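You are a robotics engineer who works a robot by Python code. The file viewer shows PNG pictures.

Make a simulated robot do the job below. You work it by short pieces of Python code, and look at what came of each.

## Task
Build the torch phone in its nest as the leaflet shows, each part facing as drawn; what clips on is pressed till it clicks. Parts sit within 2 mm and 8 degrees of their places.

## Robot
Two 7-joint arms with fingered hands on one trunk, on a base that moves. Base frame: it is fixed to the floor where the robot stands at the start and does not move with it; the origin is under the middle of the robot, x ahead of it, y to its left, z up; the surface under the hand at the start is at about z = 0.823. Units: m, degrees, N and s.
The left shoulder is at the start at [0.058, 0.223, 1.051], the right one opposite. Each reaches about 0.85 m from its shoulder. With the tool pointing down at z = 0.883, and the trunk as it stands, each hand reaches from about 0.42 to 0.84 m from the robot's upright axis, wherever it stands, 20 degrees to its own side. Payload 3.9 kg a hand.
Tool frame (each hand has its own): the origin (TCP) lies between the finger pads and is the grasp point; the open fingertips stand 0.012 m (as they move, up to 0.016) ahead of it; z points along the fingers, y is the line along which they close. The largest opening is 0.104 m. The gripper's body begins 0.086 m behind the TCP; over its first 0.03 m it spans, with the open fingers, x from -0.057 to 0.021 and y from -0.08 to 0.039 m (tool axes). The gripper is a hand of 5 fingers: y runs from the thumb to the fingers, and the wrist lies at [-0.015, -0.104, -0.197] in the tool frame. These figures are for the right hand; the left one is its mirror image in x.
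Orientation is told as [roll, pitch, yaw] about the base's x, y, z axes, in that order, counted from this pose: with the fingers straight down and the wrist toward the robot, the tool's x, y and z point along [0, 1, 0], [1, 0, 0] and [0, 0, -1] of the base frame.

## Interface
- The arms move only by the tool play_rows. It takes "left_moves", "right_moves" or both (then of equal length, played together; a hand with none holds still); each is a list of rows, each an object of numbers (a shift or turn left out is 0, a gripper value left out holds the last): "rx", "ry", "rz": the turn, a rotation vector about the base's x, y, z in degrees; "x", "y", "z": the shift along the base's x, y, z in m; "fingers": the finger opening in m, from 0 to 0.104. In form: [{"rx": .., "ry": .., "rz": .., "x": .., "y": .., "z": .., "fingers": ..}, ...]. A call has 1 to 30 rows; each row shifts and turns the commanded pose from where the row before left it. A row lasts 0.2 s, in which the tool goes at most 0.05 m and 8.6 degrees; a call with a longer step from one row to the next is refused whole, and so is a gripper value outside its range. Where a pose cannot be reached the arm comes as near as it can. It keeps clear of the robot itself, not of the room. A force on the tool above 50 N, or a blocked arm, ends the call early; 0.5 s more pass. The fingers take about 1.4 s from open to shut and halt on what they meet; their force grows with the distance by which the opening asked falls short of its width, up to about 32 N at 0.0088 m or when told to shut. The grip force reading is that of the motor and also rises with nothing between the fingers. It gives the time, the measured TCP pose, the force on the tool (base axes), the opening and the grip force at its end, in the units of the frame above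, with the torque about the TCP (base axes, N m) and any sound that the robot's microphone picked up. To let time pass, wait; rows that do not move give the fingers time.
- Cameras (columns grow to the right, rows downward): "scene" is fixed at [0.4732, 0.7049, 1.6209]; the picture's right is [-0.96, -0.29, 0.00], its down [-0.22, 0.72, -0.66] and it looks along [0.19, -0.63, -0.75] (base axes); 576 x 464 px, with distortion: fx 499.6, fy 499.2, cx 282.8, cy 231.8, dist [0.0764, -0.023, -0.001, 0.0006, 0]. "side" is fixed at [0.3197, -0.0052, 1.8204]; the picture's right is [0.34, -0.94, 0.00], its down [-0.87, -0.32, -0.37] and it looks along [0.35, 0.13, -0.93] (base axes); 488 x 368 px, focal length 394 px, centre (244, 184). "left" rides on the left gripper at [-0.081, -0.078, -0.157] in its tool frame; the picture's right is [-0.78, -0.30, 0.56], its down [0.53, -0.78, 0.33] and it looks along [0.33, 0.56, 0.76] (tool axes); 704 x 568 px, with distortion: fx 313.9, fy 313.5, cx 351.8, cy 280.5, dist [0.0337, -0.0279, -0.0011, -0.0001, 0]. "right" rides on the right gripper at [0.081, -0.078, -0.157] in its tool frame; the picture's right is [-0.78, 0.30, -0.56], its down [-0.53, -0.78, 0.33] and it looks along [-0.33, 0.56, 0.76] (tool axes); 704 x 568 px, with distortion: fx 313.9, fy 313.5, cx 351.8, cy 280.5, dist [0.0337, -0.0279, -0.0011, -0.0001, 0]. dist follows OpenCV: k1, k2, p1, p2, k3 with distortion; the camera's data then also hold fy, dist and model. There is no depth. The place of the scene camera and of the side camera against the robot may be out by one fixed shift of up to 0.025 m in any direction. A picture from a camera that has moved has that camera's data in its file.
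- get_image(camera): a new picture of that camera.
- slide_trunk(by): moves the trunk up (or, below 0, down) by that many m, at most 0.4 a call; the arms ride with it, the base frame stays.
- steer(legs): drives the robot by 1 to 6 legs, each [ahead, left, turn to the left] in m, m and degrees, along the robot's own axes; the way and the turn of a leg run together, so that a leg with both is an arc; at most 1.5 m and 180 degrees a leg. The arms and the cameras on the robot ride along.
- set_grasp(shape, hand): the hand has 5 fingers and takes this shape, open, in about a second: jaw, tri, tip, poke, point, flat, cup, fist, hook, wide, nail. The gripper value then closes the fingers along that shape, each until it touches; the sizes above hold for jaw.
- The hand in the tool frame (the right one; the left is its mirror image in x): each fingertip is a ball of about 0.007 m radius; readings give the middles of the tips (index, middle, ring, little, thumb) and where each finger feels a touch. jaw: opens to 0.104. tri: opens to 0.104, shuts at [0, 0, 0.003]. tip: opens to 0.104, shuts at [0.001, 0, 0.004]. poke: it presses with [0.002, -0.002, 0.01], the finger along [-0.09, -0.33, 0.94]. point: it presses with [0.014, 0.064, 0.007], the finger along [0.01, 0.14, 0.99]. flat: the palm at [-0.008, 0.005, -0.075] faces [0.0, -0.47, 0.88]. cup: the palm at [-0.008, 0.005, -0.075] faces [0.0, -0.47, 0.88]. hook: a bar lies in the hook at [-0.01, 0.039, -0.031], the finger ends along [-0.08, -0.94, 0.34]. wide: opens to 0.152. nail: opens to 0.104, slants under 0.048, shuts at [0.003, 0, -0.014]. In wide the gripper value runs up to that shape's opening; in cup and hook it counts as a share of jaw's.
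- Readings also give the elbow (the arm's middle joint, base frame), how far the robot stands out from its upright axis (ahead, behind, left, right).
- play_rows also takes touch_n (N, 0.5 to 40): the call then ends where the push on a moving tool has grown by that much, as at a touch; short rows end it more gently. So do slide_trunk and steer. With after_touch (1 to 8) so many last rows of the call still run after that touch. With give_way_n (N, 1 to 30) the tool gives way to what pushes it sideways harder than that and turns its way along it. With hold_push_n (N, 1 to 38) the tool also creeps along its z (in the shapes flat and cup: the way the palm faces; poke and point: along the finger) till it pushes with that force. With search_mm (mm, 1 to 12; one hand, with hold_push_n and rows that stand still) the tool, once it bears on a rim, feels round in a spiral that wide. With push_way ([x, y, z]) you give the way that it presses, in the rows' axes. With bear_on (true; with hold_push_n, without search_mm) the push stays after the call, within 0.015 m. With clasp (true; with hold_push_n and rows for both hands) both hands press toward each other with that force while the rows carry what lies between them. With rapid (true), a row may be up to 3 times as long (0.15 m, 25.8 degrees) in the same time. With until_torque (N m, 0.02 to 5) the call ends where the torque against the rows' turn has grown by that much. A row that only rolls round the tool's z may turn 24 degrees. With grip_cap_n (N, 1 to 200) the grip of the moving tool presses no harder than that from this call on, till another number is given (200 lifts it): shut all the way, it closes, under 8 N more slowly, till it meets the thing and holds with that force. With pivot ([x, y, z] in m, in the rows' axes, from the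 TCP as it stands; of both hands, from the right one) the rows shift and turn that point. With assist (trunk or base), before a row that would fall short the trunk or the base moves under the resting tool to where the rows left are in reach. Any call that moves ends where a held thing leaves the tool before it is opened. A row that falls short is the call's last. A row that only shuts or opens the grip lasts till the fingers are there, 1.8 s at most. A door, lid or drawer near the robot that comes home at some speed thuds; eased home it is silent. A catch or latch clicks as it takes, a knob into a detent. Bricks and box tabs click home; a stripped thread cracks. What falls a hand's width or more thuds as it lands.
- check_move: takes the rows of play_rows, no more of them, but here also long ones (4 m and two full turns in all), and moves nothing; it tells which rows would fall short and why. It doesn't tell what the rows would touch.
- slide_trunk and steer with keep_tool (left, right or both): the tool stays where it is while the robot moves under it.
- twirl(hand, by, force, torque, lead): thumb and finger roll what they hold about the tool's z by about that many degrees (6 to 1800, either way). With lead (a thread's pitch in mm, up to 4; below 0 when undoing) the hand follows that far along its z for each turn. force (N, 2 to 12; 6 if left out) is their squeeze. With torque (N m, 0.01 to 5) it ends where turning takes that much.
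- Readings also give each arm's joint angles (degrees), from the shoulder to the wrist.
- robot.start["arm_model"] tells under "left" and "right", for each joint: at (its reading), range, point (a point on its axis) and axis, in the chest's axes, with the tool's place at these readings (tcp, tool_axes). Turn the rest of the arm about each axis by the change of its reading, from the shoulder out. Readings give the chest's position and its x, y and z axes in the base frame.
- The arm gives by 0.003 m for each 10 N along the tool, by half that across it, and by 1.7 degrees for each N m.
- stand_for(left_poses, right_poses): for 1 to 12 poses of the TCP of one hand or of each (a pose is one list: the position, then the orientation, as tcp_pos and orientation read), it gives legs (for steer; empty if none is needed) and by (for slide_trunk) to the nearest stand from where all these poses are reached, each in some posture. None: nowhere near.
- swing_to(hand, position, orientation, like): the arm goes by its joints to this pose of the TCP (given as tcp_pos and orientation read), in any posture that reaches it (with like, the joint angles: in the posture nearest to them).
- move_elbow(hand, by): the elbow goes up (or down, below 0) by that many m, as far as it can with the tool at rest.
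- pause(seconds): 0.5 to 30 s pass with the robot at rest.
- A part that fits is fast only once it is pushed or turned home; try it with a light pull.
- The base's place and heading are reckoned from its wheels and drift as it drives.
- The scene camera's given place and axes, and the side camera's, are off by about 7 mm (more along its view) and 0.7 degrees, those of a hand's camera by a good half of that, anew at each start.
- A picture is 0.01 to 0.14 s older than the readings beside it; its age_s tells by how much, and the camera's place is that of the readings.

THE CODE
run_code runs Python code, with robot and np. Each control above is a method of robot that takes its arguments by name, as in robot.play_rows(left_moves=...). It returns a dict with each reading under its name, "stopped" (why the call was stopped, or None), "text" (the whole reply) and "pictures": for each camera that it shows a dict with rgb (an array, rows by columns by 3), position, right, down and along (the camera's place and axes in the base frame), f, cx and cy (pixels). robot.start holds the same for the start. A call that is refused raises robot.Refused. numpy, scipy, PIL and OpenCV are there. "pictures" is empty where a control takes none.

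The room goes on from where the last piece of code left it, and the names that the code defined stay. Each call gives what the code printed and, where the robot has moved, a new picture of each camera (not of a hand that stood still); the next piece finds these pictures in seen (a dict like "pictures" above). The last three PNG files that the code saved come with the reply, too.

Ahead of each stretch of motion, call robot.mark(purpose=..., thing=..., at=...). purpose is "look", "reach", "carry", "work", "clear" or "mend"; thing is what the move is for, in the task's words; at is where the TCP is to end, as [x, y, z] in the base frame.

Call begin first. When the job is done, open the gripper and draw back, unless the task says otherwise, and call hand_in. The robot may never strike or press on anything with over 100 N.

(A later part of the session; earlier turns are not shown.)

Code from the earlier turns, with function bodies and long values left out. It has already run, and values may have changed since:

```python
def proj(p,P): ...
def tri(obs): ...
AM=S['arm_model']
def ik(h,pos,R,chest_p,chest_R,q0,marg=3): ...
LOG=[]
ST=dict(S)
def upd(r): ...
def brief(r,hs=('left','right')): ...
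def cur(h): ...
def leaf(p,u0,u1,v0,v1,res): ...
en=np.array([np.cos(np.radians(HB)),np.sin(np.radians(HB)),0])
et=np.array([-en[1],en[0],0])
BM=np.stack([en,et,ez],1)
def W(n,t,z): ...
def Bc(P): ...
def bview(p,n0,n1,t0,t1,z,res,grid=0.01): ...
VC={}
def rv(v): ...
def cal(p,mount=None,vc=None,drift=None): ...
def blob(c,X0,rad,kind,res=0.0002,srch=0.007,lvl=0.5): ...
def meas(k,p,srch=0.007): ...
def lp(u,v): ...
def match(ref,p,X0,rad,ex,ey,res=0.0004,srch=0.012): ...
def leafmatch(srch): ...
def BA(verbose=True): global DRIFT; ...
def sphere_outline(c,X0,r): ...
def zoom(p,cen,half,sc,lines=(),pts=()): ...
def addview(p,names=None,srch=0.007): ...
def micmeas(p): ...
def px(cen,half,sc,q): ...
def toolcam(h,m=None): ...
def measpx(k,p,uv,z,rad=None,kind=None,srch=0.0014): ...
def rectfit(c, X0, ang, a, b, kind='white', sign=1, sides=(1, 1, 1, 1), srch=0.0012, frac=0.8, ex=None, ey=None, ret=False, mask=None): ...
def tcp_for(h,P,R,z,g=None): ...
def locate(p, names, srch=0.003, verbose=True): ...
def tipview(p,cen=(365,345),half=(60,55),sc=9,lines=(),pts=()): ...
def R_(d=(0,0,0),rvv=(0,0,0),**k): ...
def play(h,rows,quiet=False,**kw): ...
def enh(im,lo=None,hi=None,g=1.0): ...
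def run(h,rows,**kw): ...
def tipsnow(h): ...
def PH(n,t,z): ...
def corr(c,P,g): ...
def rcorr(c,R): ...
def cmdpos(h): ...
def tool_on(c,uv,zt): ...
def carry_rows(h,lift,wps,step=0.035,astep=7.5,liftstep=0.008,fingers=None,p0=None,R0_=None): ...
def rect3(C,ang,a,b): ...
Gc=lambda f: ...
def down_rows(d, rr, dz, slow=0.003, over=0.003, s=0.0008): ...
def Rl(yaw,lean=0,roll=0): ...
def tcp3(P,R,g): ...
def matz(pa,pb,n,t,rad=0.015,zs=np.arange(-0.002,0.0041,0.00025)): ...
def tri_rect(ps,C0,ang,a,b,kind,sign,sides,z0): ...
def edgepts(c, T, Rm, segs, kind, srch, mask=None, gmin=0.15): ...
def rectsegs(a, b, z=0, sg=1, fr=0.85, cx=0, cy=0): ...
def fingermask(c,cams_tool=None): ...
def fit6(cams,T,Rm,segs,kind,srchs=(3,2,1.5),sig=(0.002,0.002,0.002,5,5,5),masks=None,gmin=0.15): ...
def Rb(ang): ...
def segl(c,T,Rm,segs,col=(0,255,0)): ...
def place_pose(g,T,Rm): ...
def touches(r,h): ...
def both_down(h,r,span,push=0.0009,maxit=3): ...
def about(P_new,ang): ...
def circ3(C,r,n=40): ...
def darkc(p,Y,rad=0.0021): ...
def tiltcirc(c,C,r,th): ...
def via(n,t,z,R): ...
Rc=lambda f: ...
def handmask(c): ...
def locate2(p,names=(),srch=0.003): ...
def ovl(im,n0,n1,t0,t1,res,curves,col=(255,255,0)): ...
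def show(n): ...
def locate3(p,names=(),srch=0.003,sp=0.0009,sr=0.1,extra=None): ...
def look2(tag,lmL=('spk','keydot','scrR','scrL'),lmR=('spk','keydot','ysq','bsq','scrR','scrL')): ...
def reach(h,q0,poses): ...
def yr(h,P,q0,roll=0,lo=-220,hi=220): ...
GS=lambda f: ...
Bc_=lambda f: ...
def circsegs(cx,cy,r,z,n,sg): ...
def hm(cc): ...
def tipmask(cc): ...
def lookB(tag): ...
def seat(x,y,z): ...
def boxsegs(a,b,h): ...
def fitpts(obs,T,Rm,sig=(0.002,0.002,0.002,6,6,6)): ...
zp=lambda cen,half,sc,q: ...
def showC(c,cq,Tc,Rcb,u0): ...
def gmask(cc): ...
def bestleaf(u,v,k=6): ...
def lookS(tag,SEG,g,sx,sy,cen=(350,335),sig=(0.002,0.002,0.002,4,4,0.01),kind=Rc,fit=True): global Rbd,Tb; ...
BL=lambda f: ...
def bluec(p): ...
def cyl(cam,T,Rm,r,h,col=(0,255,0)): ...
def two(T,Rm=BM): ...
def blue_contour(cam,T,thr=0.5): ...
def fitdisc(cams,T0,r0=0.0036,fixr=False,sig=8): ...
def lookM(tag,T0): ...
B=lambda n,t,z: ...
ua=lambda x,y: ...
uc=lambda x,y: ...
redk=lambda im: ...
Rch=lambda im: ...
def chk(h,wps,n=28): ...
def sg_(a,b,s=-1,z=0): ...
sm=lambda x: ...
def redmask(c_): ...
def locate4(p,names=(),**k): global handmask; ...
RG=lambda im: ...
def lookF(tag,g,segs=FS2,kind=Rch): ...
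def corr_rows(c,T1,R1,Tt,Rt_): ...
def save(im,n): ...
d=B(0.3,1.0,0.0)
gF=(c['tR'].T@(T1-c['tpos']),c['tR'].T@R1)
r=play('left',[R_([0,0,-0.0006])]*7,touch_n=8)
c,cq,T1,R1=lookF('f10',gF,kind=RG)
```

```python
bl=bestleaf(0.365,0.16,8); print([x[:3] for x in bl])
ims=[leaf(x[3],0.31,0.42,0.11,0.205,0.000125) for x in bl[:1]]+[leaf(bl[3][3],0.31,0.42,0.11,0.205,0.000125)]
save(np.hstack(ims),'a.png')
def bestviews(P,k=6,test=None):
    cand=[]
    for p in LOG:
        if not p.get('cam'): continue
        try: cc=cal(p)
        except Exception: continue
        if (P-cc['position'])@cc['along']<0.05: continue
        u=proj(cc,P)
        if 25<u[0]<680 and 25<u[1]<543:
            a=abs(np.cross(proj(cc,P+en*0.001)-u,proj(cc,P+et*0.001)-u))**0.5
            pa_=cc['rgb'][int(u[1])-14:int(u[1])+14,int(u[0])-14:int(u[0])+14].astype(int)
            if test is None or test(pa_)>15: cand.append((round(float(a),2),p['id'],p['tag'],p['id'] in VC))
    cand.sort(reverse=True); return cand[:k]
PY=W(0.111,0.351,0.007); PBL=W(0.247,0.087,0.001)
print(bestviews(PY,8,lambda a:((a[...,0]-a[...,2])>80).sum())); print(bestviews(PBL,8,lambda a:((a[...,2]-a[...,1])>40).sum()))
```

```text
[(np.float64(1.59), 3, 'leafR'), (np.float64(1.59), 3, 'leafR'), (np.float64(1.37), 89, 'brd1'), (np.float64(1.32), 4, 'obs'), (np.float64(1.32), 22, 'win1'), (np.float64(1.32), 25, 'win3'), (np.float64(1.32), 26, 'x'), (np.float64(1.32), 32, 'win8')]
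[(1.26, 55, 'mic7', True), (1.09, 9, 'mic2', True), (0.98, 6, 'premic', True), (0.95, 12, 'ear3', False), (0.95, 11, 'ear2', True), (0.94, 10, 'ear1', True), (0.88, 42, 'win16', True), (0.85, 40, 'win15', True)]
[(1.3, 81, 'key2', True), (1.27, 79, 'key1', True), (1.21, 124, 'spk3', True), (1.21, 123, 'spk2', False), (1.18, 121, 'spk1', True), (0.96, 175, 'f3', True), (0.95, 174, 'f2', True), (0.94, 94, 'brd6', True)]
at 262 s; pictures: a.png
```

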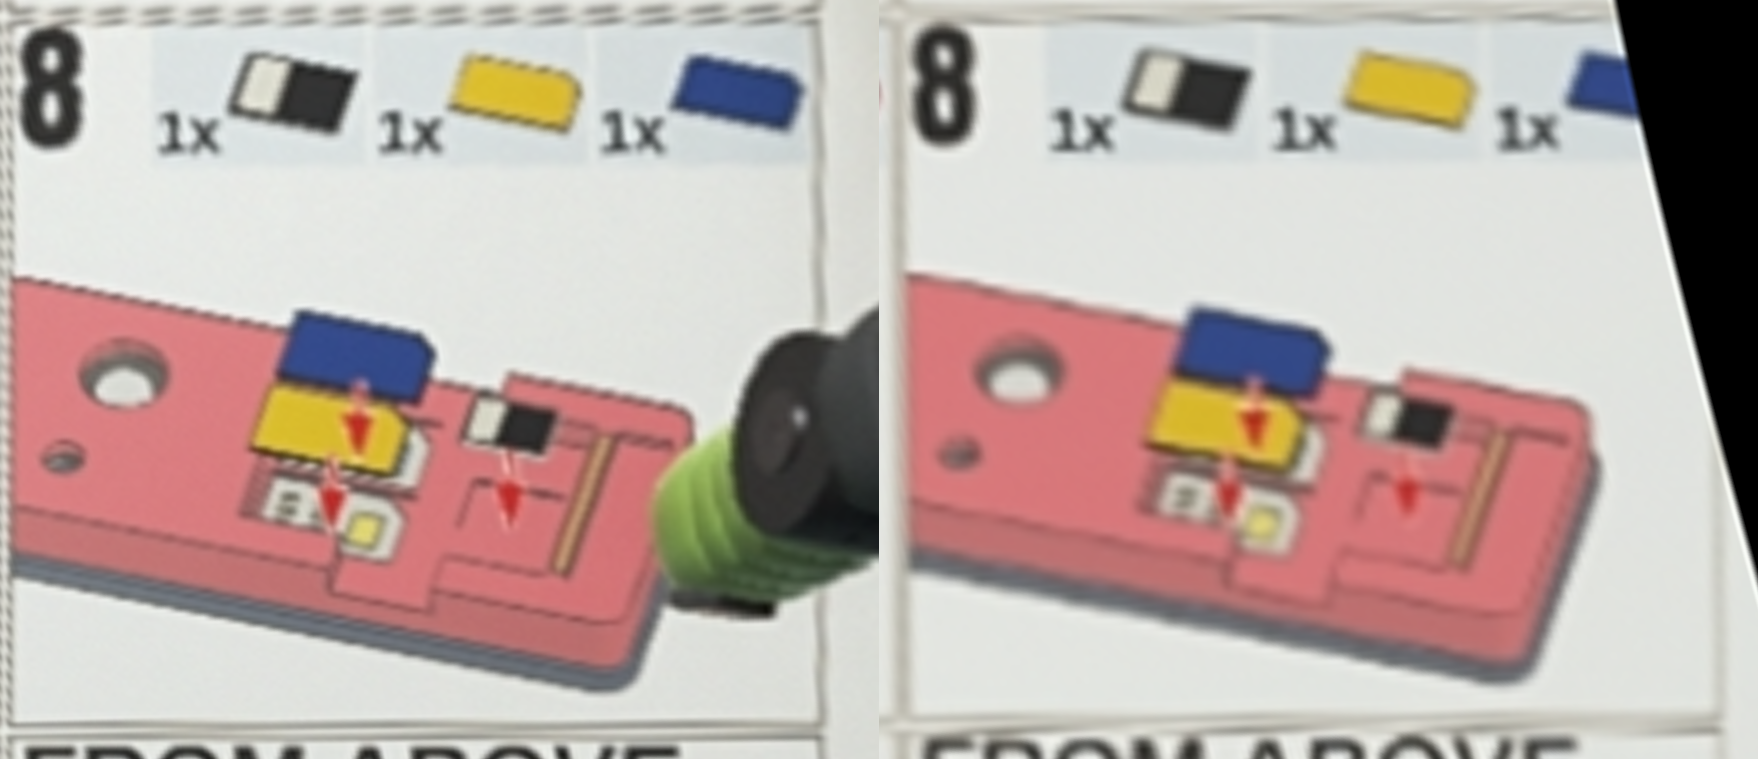

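```python
row1=[bview(cal(LOG[i]),0.225,0.27,0.065,0.11,0.001,0.0001) for i in (81,79,124,175)]
row2=[bview(cal(LOG[i]),0.088,0.133,0.329,0.374,0.007,0.0001) for i in (55,9,6,11)]
save(np.vstack([np.hstack(row1),np.hstack(row2)]),'a.png')
save(np.hstack([zoom(cal(LOG[81]),proj(cal(LOG[81]),PBL),(28,28),15),zoom(cal(LOG[55]),proj(cal(LOG[55]),PY),(28,28),15)]),'b.png')
```

```text
at 262 s; pictures: a.png, b.png
```

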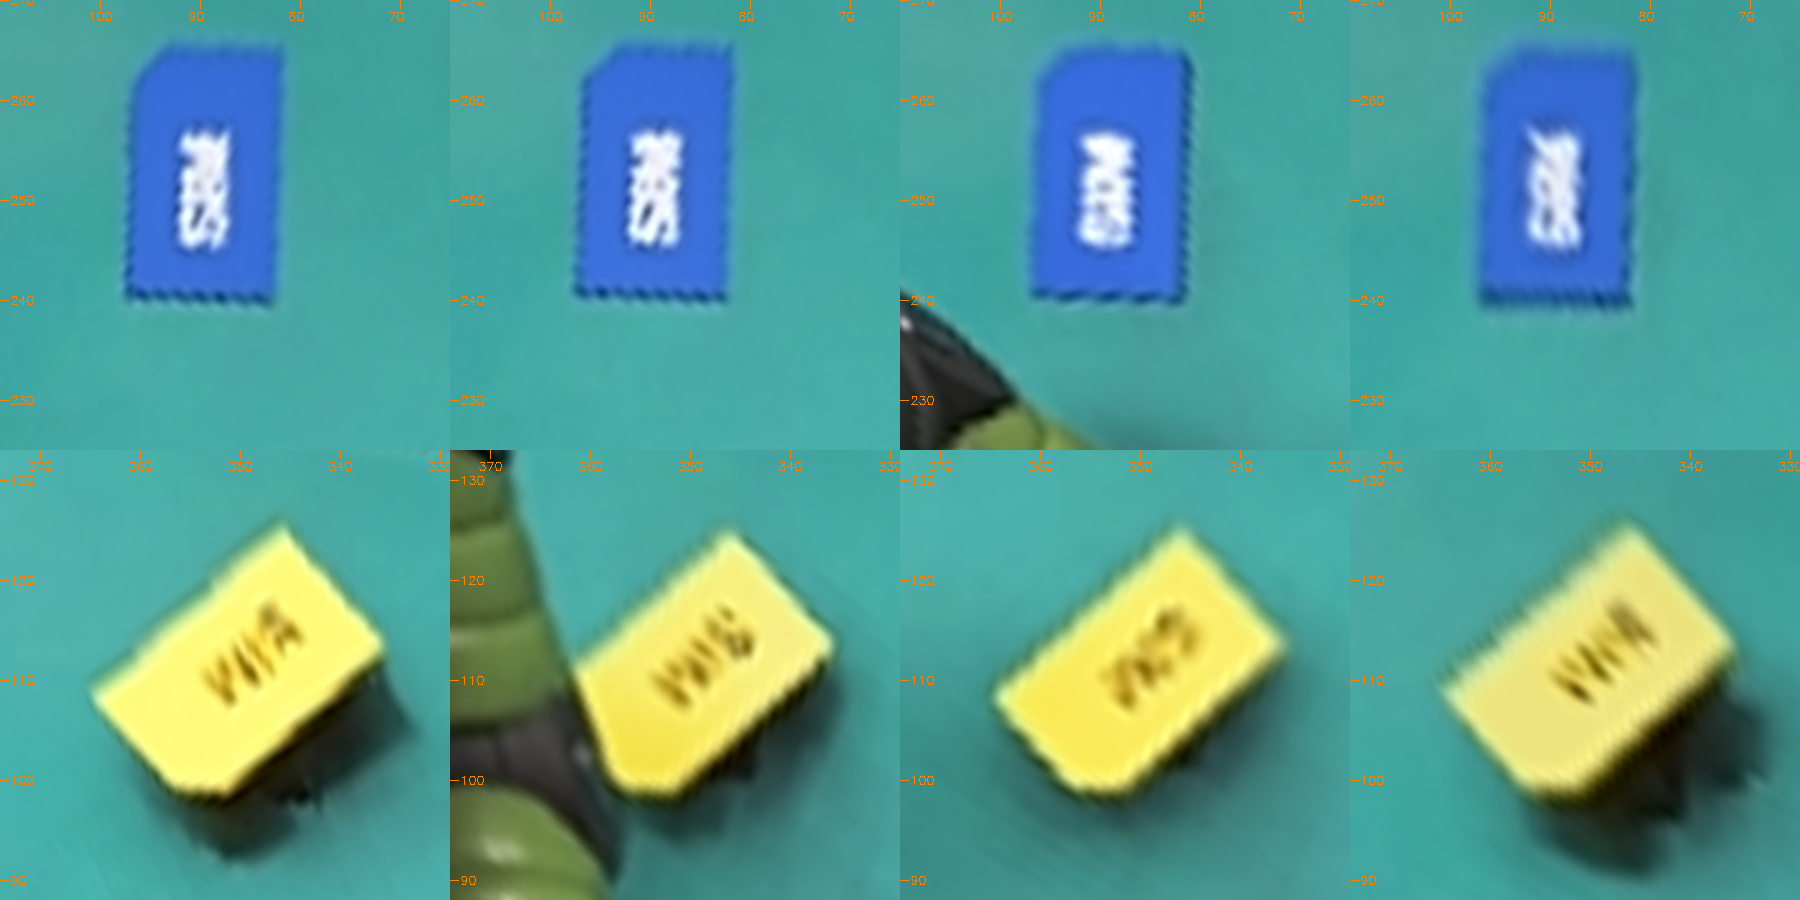

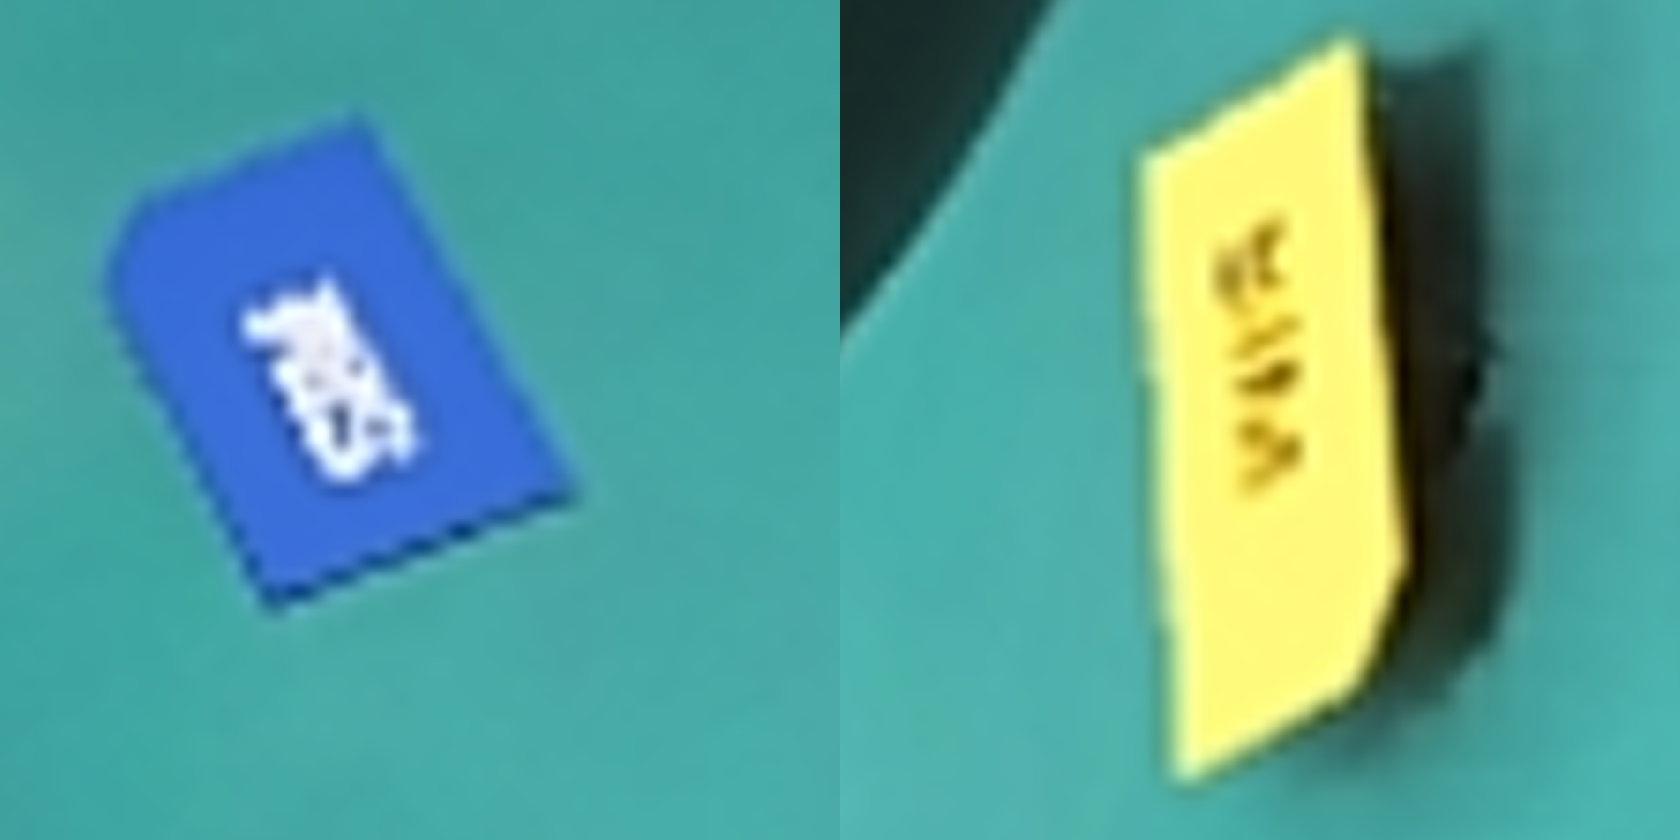

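```python
cp=np.array([0.1655,0.2847,1.0546]); cR=np.array([[0.915,-0.3655,-0.1706],[0.3711,0.9286,0.0006],[0.1582,-0.0639,0.9853]]).T
print('chest',Bc(cp)*1000,'base',Bc(np.array([0.1437,0.2922,0.823]))*1000)
qL0=[99.9,35.4,-96.6,115.3,48.5,-61.1,99.0]; qR0=ST['right_joint angles']
def follow(h,q0,P,yaw,roll,cpx,lean=0):
    q=np.array(q0,float); n=int(abs(yaw)//20)+1
    for y in np.linspace(0,yaw,n+1): q,e=ik(h,P,Rl(y,lean,roll),cpx,cR,q)
    rg=np.array(AM[h]['range']); return e,np.minimum(q-rg[:,0],rg[:,1]-q).min(),q
tasks=[('Ypick',"left",W(0.111,0.351,0),-140,-22),('Ypick0',"left",W(0.111,0.351,0),-140,0),('place0',"left",W(0.004,-0.018,0.012),0,-22),('place180',"left",W(0.004,-0.018,0.012),-180,0),('place180r',"left",W(0.004,-0.018,0.012),-180,-22),
 ('B73',"left",W(0.252,0.09,-0.007),75,-22),('B-92',"left",W(0.252,0.09,-0.007),-92,-22),('B-2',"left",W(0.252,0.09,-0.007),-2,-22),
 ('mem',"right",W(-0.011,-0.258,-0.007),12,22),('memP',"right",W(-0.005,-0.037,0.012),0,22),('ant',"right",W(-0.06,-0.113,-0.007),14,22),('antP',"right",W(-0.005,-0.055,0.016),-90,22),
 ('bat',"right",W(-0.024,-0.33,0),-48,22),('cov-102',"right",W(0.135,-0.33,0.005),-102,0),('covP',"right",W(-0.005,0,0.027),-180,0),('cov78',"right",W(0.135,-0.33,0.005),78,0)]
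for dn,dt,dz in ((0,0,0),(0.08,0,0),(0.12,0,0),(0.15,0,0),(0.12,0,0.08)):
    s=''
    for nm,h,P,y,ro in tasks:
        e,m,q=follow(h,qL0 if h=='left' else qR0,P,y,ro,cp+BM@np.array([dn,dt,dz])); s+='%s:%s '%(nm,('X%.0f'%e if e>2 else 'm%.0f'%m))
    print((dn,dt,dz),s)
```

```text
chest [-509.5108   -4.6341  231.6   ] base [-532.5215   -6.0475    0.    ]
(0, 0, 0) Ypick:X74 Ypick0:X48 place0:m36 place180:X4 place180r:X33 B73:X13 B-92:X127 B-2:m17 mem:m25 memP:m30 ant:m20 antP:m3 bat:m18 cov-102:m14 covP:m4 cov78:X144 
(0.08, 0, 0) Ypick:X25 Ypick0:m3 place0:m20 place180:m7 place180r:m3 B73:m21 B-92:X73 B-2:m50 mem:m19 memP:m13 ant:m4 antP:m3 bat:m3 cov-102:m6 covP:m17 cov78:X134 
(0.12, 0, 0) Ypick:X4 Ypick0:m5 place0:m12 place180:m12 place180r:m3 B73:m16 B-92:X47 B-2:m54 mem:m12 memP:m6 ant:X24 antP:m3 bat:X29 cov-102:m3 covP:m22 cov78:X131 
(0.15, 0, 0) Ypick:m3 Ypick0:m8 place0:m7 place180:m16 place180r:m3 B73:m13 B-92:X27 B-2:m51 mem:m7 memP:X10 ant:X45 antP:m19 bat:X49 cov-102:m3 covP:m26 cov78:X129 
(0.12, 0, 0.08) Ypick:m3 Ypick0:m14 place0:m17 place180:m26 place180r:m5 B73:m21 B-92:X53 B-2:m48 mem:m17 memP:m9 ant:m3 antP:m3 bat:X6 cov-102:m8 covP:m20 cov78:X113
at 262 s; pictures: none, as the robot has not moved
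```

```python
print(brief(upd(robot.get_image(camera='left')) if False else ST,('left',)) if False else ST['left_tcp_pos'],ST['left_force'],ST['left_finger_gap'])
qL0=[99.9,35.4,-96.6,115.3,48.5,-61.1,99.0]
for nm,P in (('yellow',W(0.111,0.351,0.0)),('slot',W(-0.008,-0.008,0.016)),('blue',W(0.252,0.09,-0.007))):
    for roll in (-22,-15):
        print(nm,roll,yr('left',P,qL0,roll))
for nm,P,y,ro,le in (('Y130',W(0.111,0.351,0.0),130,-22,0),('Y130',W(0.111,0.351,0.0),130,-16,0),('Y120',W(0.111,0.351,0.0),120,-22,0),('P-90',W(-0.013,-0.008,0.016),-90,-22,-14),('P-100',W(-0.013,-0.008,0.016),-100,-22,-14),('B',W(0.252,0.09,-0.007),-2,-22,-8)):
    e,m,q=follow('left',qL0,P,y,ro,cp,le); print(nm,ro,round(e,1),round(m),q.round())
```

```text
[0.6337, 0.1008, 0.8469] [-0.5, 0.2, 7.3] 0.039
yellow -22 [(-40, [91, 36, -74, 25, 119, -82, -49]), (150, [96, 3, -99, 7, 64, -109, 156])]
yellow -15 [(-50, [92, 35, -72, 25, 114, -84, -59]), (140, [97, 13, -92, 25, 61, -112, 151])]
slot -22 [(-120, [94, -4, -81, 28, 118, -107, -76]), (70, [101, 4, -97, 95, 59, -112, 163])]
slot -15 [(-140, [96, -9, -85, 24, 117, -112, -97]), (80, [105, -1, -100, 83, 73, -112, 165])]
blue -22 [(0, [91, 6, -71, 23, 80, -48, 18]), (60, [93, -6, -82, 24, 40, -69, 104])]
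blue -15 [(0, [93, 4, -75, 22, 76, -49, 21]), (50, [95, -12, -87, 7, 52, -62, 84])]
Y130 -22 0.0 3 [  95.   23.  -91.   51.   55. -112.  159.]
Y130 -16 0.0 3 [  96.   21.  -90.   43.   58. -112.  152.]
Y120 -22 0.0 3 [  92.   28.  -84.   61.   47. -112.  153.]
P-90 -22 0.0 27 [ 95.   9. -82.  57. 112. -88. -34.]
P-100 -22 0.0 21 [ 95.   5. -82.  50. 112. -94. -44.]
B -22 15.1 5 [ 95.  -1. -82.   7.  99. -52.   8.]
at 262 s; pictures: none, as the robot has not moved
```

```python
vs=[cal(LOG[i]) for i in (55,9,6,11,42)]
for cc in vs: print(cc['tag'],(Bc(cc['position'])*1000).round(0))
a=np.hstack([enh(zoom(cc,proj(cc,PY),(25,25),12),g=0.55) for cc in vs[:3]])
b=np.hstack([bview(cal(LOG[6]),0.03,0.23,0.12,0.42,0.006,1/3000.,grid=0.02),bview(cal(LOG[173]),0.03,0.23,0.12,0.42,0.006,1/3000.,grid=0.02)])
save(np.vstack([a,b]),'a.png')
Yk=lambda im: im[...,0]
for cc in vs:
    o=rectfit(cc,W(0.1113,0.3503,0.007),130,0.0125,0.0075,kind=Yk,srch=0.0015,frac=0.55); print(cc['tag'],o['b'],o['ang'],o['size'],o['n'],o['rms'])
Bk=lambda im: im[...,2]-im[...,1]
for i in (81,79,124,121,175,174):
    o=rectfit(cal(LOG[i]),W(0.2527,0.0896,0.001),-2,0.0125,0.0075,kind=Bk,srch=0.0015,frac=0.55); print(LOG[i]['tag'],o['b'],o['ang'],o['size'],o['n'],o['rms'])
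```

```text
mic7 [-79. 248. 171.]
mic2 [-36. 270. 186.]
premic [-37. 270. 243.]
ear2 [-94. 226. 150.]
win16 [-87.  62. 169.]
mic7 [110.83 350.1    7.  ] 131.95 [25.41 16.03] [14, 23, 14, 23] 0.12
mic2 [110.95 349.72   7.  ] 131.3 [24.51 15.74] [13, 22, 14, 22] 0.34
premic [110.88 350.19   7.  ] 131.86 [25.5  15.56] [14, 23, 14, 23] 0.09
ear2 [111.03 350.01   7.  ] 131.62 [25.35 16.19] [14, 23, 14, 23] 0.11
win16 [110.51 350.16   7.  ] 132.39 [25.38 16.64] [15, 23, 15, 23] 0.13
key2 [252.86  89.55   1.  ] -1.86 [25.16 15.01] [13, 23, 13, 23] 0.05
key1 [253.01  89.51   1.  ] -1.61 [25.18 15.05] [13, 23, 13, 23] 0.06
spk3 [252.82  89.15   1.  ] -1.51 [25.06 15.09] [13, 22, 13, 22] 0.07
spk1 [253.52  89.78   1.  ] -1.82 [25.14 15.21] [13, 23, 13, 23] 0.05
f3 [252.66  89.51   1.  ] -1.89 [25.3  15.18] [13, 23, 13, 23] 0.06
f2 [252.72  89.01   1.  ] -1.97 [25.35 15.06] [13, 23, 13, 23] 0.08
at 262 s; pictures: a.png
```

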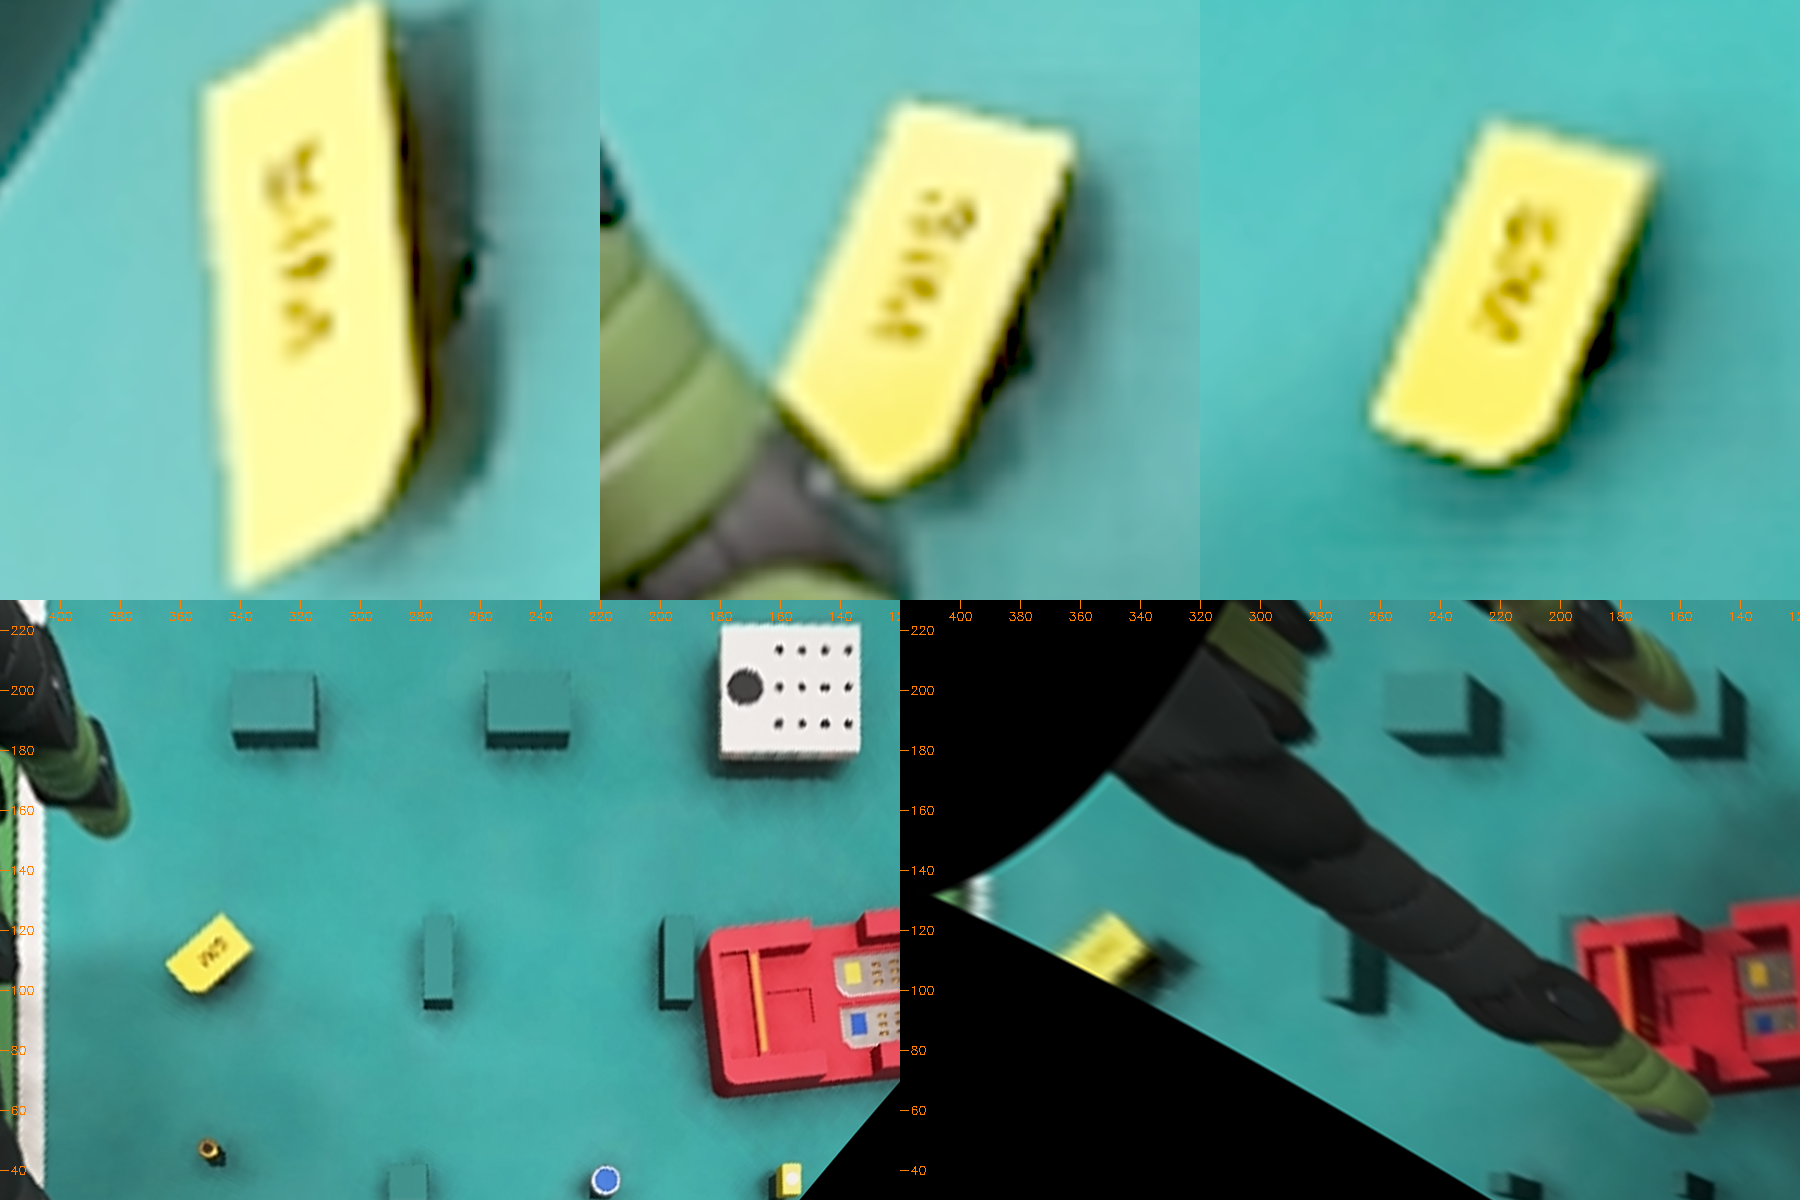

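```python
bytag={p['tag']:p for p in LOG}
cA,cB=cal(bytag['m8']),cal(bytag['m8r'])
tipsA=[cA['tpos']+cA['tR']@np.array(t) for t in bytag['m8']['fingertips']]
print(bytag['m8']['fingertips'])
cenA=(340,345); cenB=tuple(proj(cB,(tipsA[0]+tipsA[4])/2)+[-15,-15]); print(cenB)
mk=lambda cc:[(proj(cc,t),(255,0,0)) for t in (tipsA[0],tipsA[4])]
save(np.hstack([enh(zoom(cA,cenA,(75,110),5,pts=mk(cA)),g=0.6),enh(zoom(cB,cenB,(75,1100/14),7,pts=mk(cB)),g=0.6)[:1100]]),'a.png')
```

```text
[[-0.003, 0.0137, -0.0148], [0.009, -0.0031, -0.0472], [0.0254, -0.0069, -0.0547], [0.0356, -0.0082, -0.0616], [-0.0016, -0.0138, -0.0147]]
(np.float64(100.17193929446373), np.float64(202.66098615527957))
at 262 s; pictures: a.png
```

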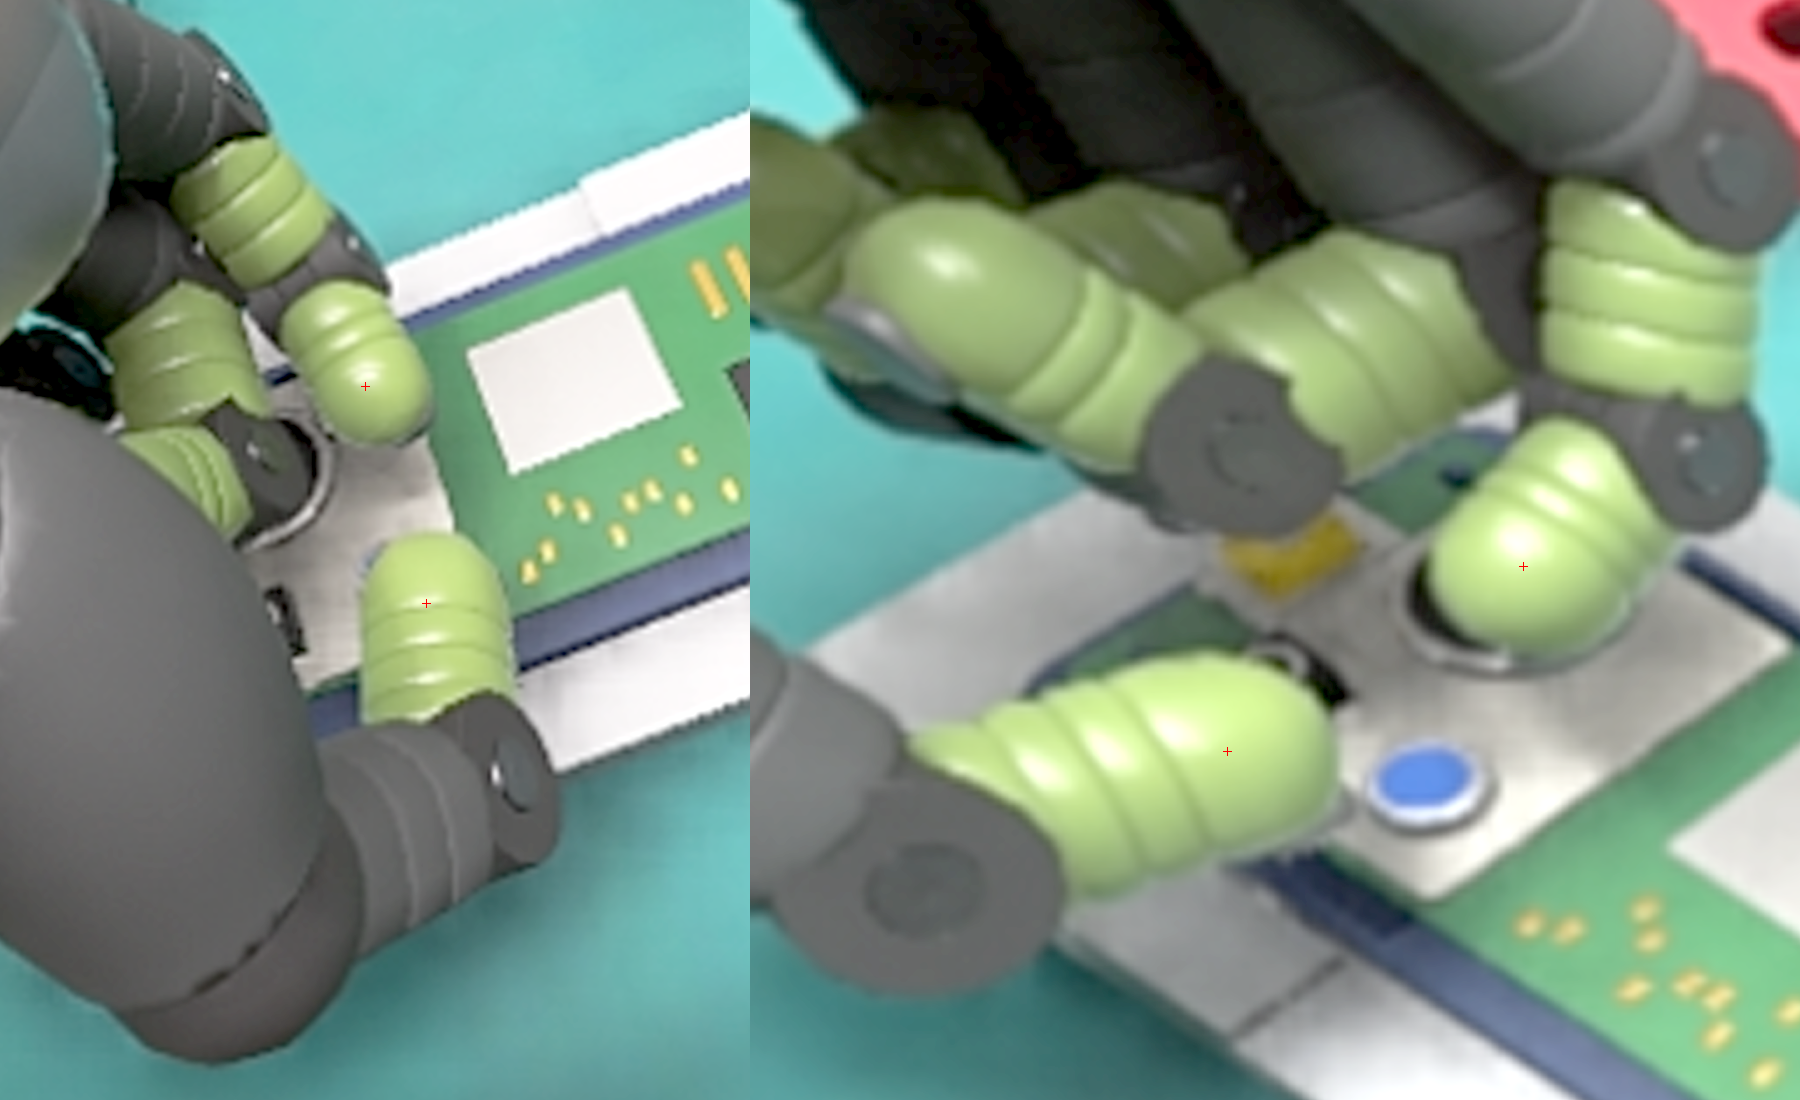

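```python
uA=lambda x,y: np.array(cenA)-[75,110]+np.array([x,y])/5
uB=lambda x,y: np.array(cenB)-[75,1100/14]+np.array([x-750,y])/7
for k,a,b in (('thIP',(517,776),(925,890)),('ixDIP',(359,246),(1712,464)),('ixPIP',(236,88),(1737,172)),('midDIP',(268,459),(1245,452))):
    o,res=tri([(cA,uA(*a)),(cB,uB(*b))]); print(k,(cA['tR'].T@(o-cA['tpos'])*1000).round(1),'world rel',(BM.T@(o-cA['tpos'])*1000).round(1),res)
print([(BM.T@(t-cA['tpos'])*1000).round(1) for t in tipsA])
# memory card, antenna, battery from stored pictures
PMC=W(-0.011,-0.258,0.001); PAN=W(-0.060,-0.113,0.001); PBT=W(-0.024,-0.330,0.005)
Lum=lambda a: a.mean(-1)
print(bestviews(PMC,8,lambda a:(Lum(a)>200).sum())); print(bestviews(PAN,8,lambda a:((a[...,0]-a[...,2])>50).sum())); print(bestviews(PBT,8,lambda a:(Lum(a)>170).sum()))
```

```text
thIP [ -9.1 -36.8 -21.8] world rel [-37.2  -0.2  23. ] [array([-0.2, -0.3]), array([-0.2,  0.3])]
ixDIP [ -9.   30.4 -16. ] world rel [30.2 -2.2 18.7] [array([-0.1, -0.1]), array([-0.1,  0.1])]
ixPIP [-10.4  45.6 -35.7] world rel [45.   3.9 37.7] [array([-0.5, -0.8]), array([-0.3,  0.9])]
midDIP [  2.1   2.7 -31.3] world rel [ 2.3 13.8 28.2] [array([-0.4, -0.8]), array([-0.4,  0.7])]
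[array([13.5,  2.8, 15. ]), array([-3.7, 26.2, 40.2]), array([-7.5, 44.2, 40.9]), array([-8.9, 56.2, 43.4]), array([-14. ,   4.1,  14. ])]
[(1.62, 178, 'f4r', True), (1.62, 176, 'f3r', True), (1.61, 190, 'f10r', True), (1.61, 188, 'f9r', True), (1.61, 186, 'f8r', True), (1.61, 184, 'f7r', True), (1.61, 182, 'f6r', True), (1.61, 180, 'f5r', True)]
[(2.09, 77, 'disp6', True), (2.09, 75, 'disp5', True), (2.08, 73, 'disp4', True), (2.07, 84, 'key4', True), (2.06, 86, 'key5', True), (2.06, 71, 'disp3', True), (2.02, 107, 'brd13', True), (2.02, 82, 'key3', True)]
[(0.63, 67, 'l44', True), (0.63, 65, 'mic16', True), (0.63, 64, 'mic15', True), (0.63, 63, 'mic14', True), (0.63, 62, 'mic13', True), (0.59, 61, 'mic12', True), (0.59, 8, 'start', True), (0.52, 38, 'win14', True)]
at 262 s; pictures: none, as the robot has not moved
```

```python
c178=cal(LOG[178]); c77=cal(LOG[77])
vs=[x for x in LOG if x['tag'] in ('obs','start','leafR','brd1','brd1r','brd2r')]
print([(x['id'],x['tag'],x['cam'],(Bc(x['position'])*1000).round(0).tolist()) for x in vs])
a=bview(c178,-0.08,0.13,-0.36,-0.16,0.001,0.00025,grid=0.02)
b=bview(cal(LOG[4]),-0.08,0.13,-0.36,-0.16,0.001,0.00025,grid=0.02)
save(np.hstack([a,b]),'a.png')
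save(np.hstack([bview(c178,-0.03,0.01,-0.278,-0.238,0.001,0.00007),bview(c178,-0.08,-0.04,-0.133,-0.093,0.001,0.00007),bview(c77,-0.08,-0.04,-0.133,-0.093,0.001,0.00007)]),'b.png')
save(np.hstack([zoom(c178,proj(c178,PMC),(22,22),14),zoom(c178,proj(c178,PAN),(44,44),7),zoom(c77,proj(c77,PAN),(44,44),7)]),'c.png')
```

```text
[(3, 'leafR', 'right', [125.0, -342.0, 242.0]), (4, 'obs', 'right', [5.0, -198.0, 256.0]), (7, 'start', 'left', [-309.0, 29.0, 452.0]), (8, 'start', 'right', [-244.0, -142.0, 462.0]), (89, 'brd1', 'right', [5.0, -169.0, 180.0])]
at 262 s; pictures: a.png, b.png, c.png
```

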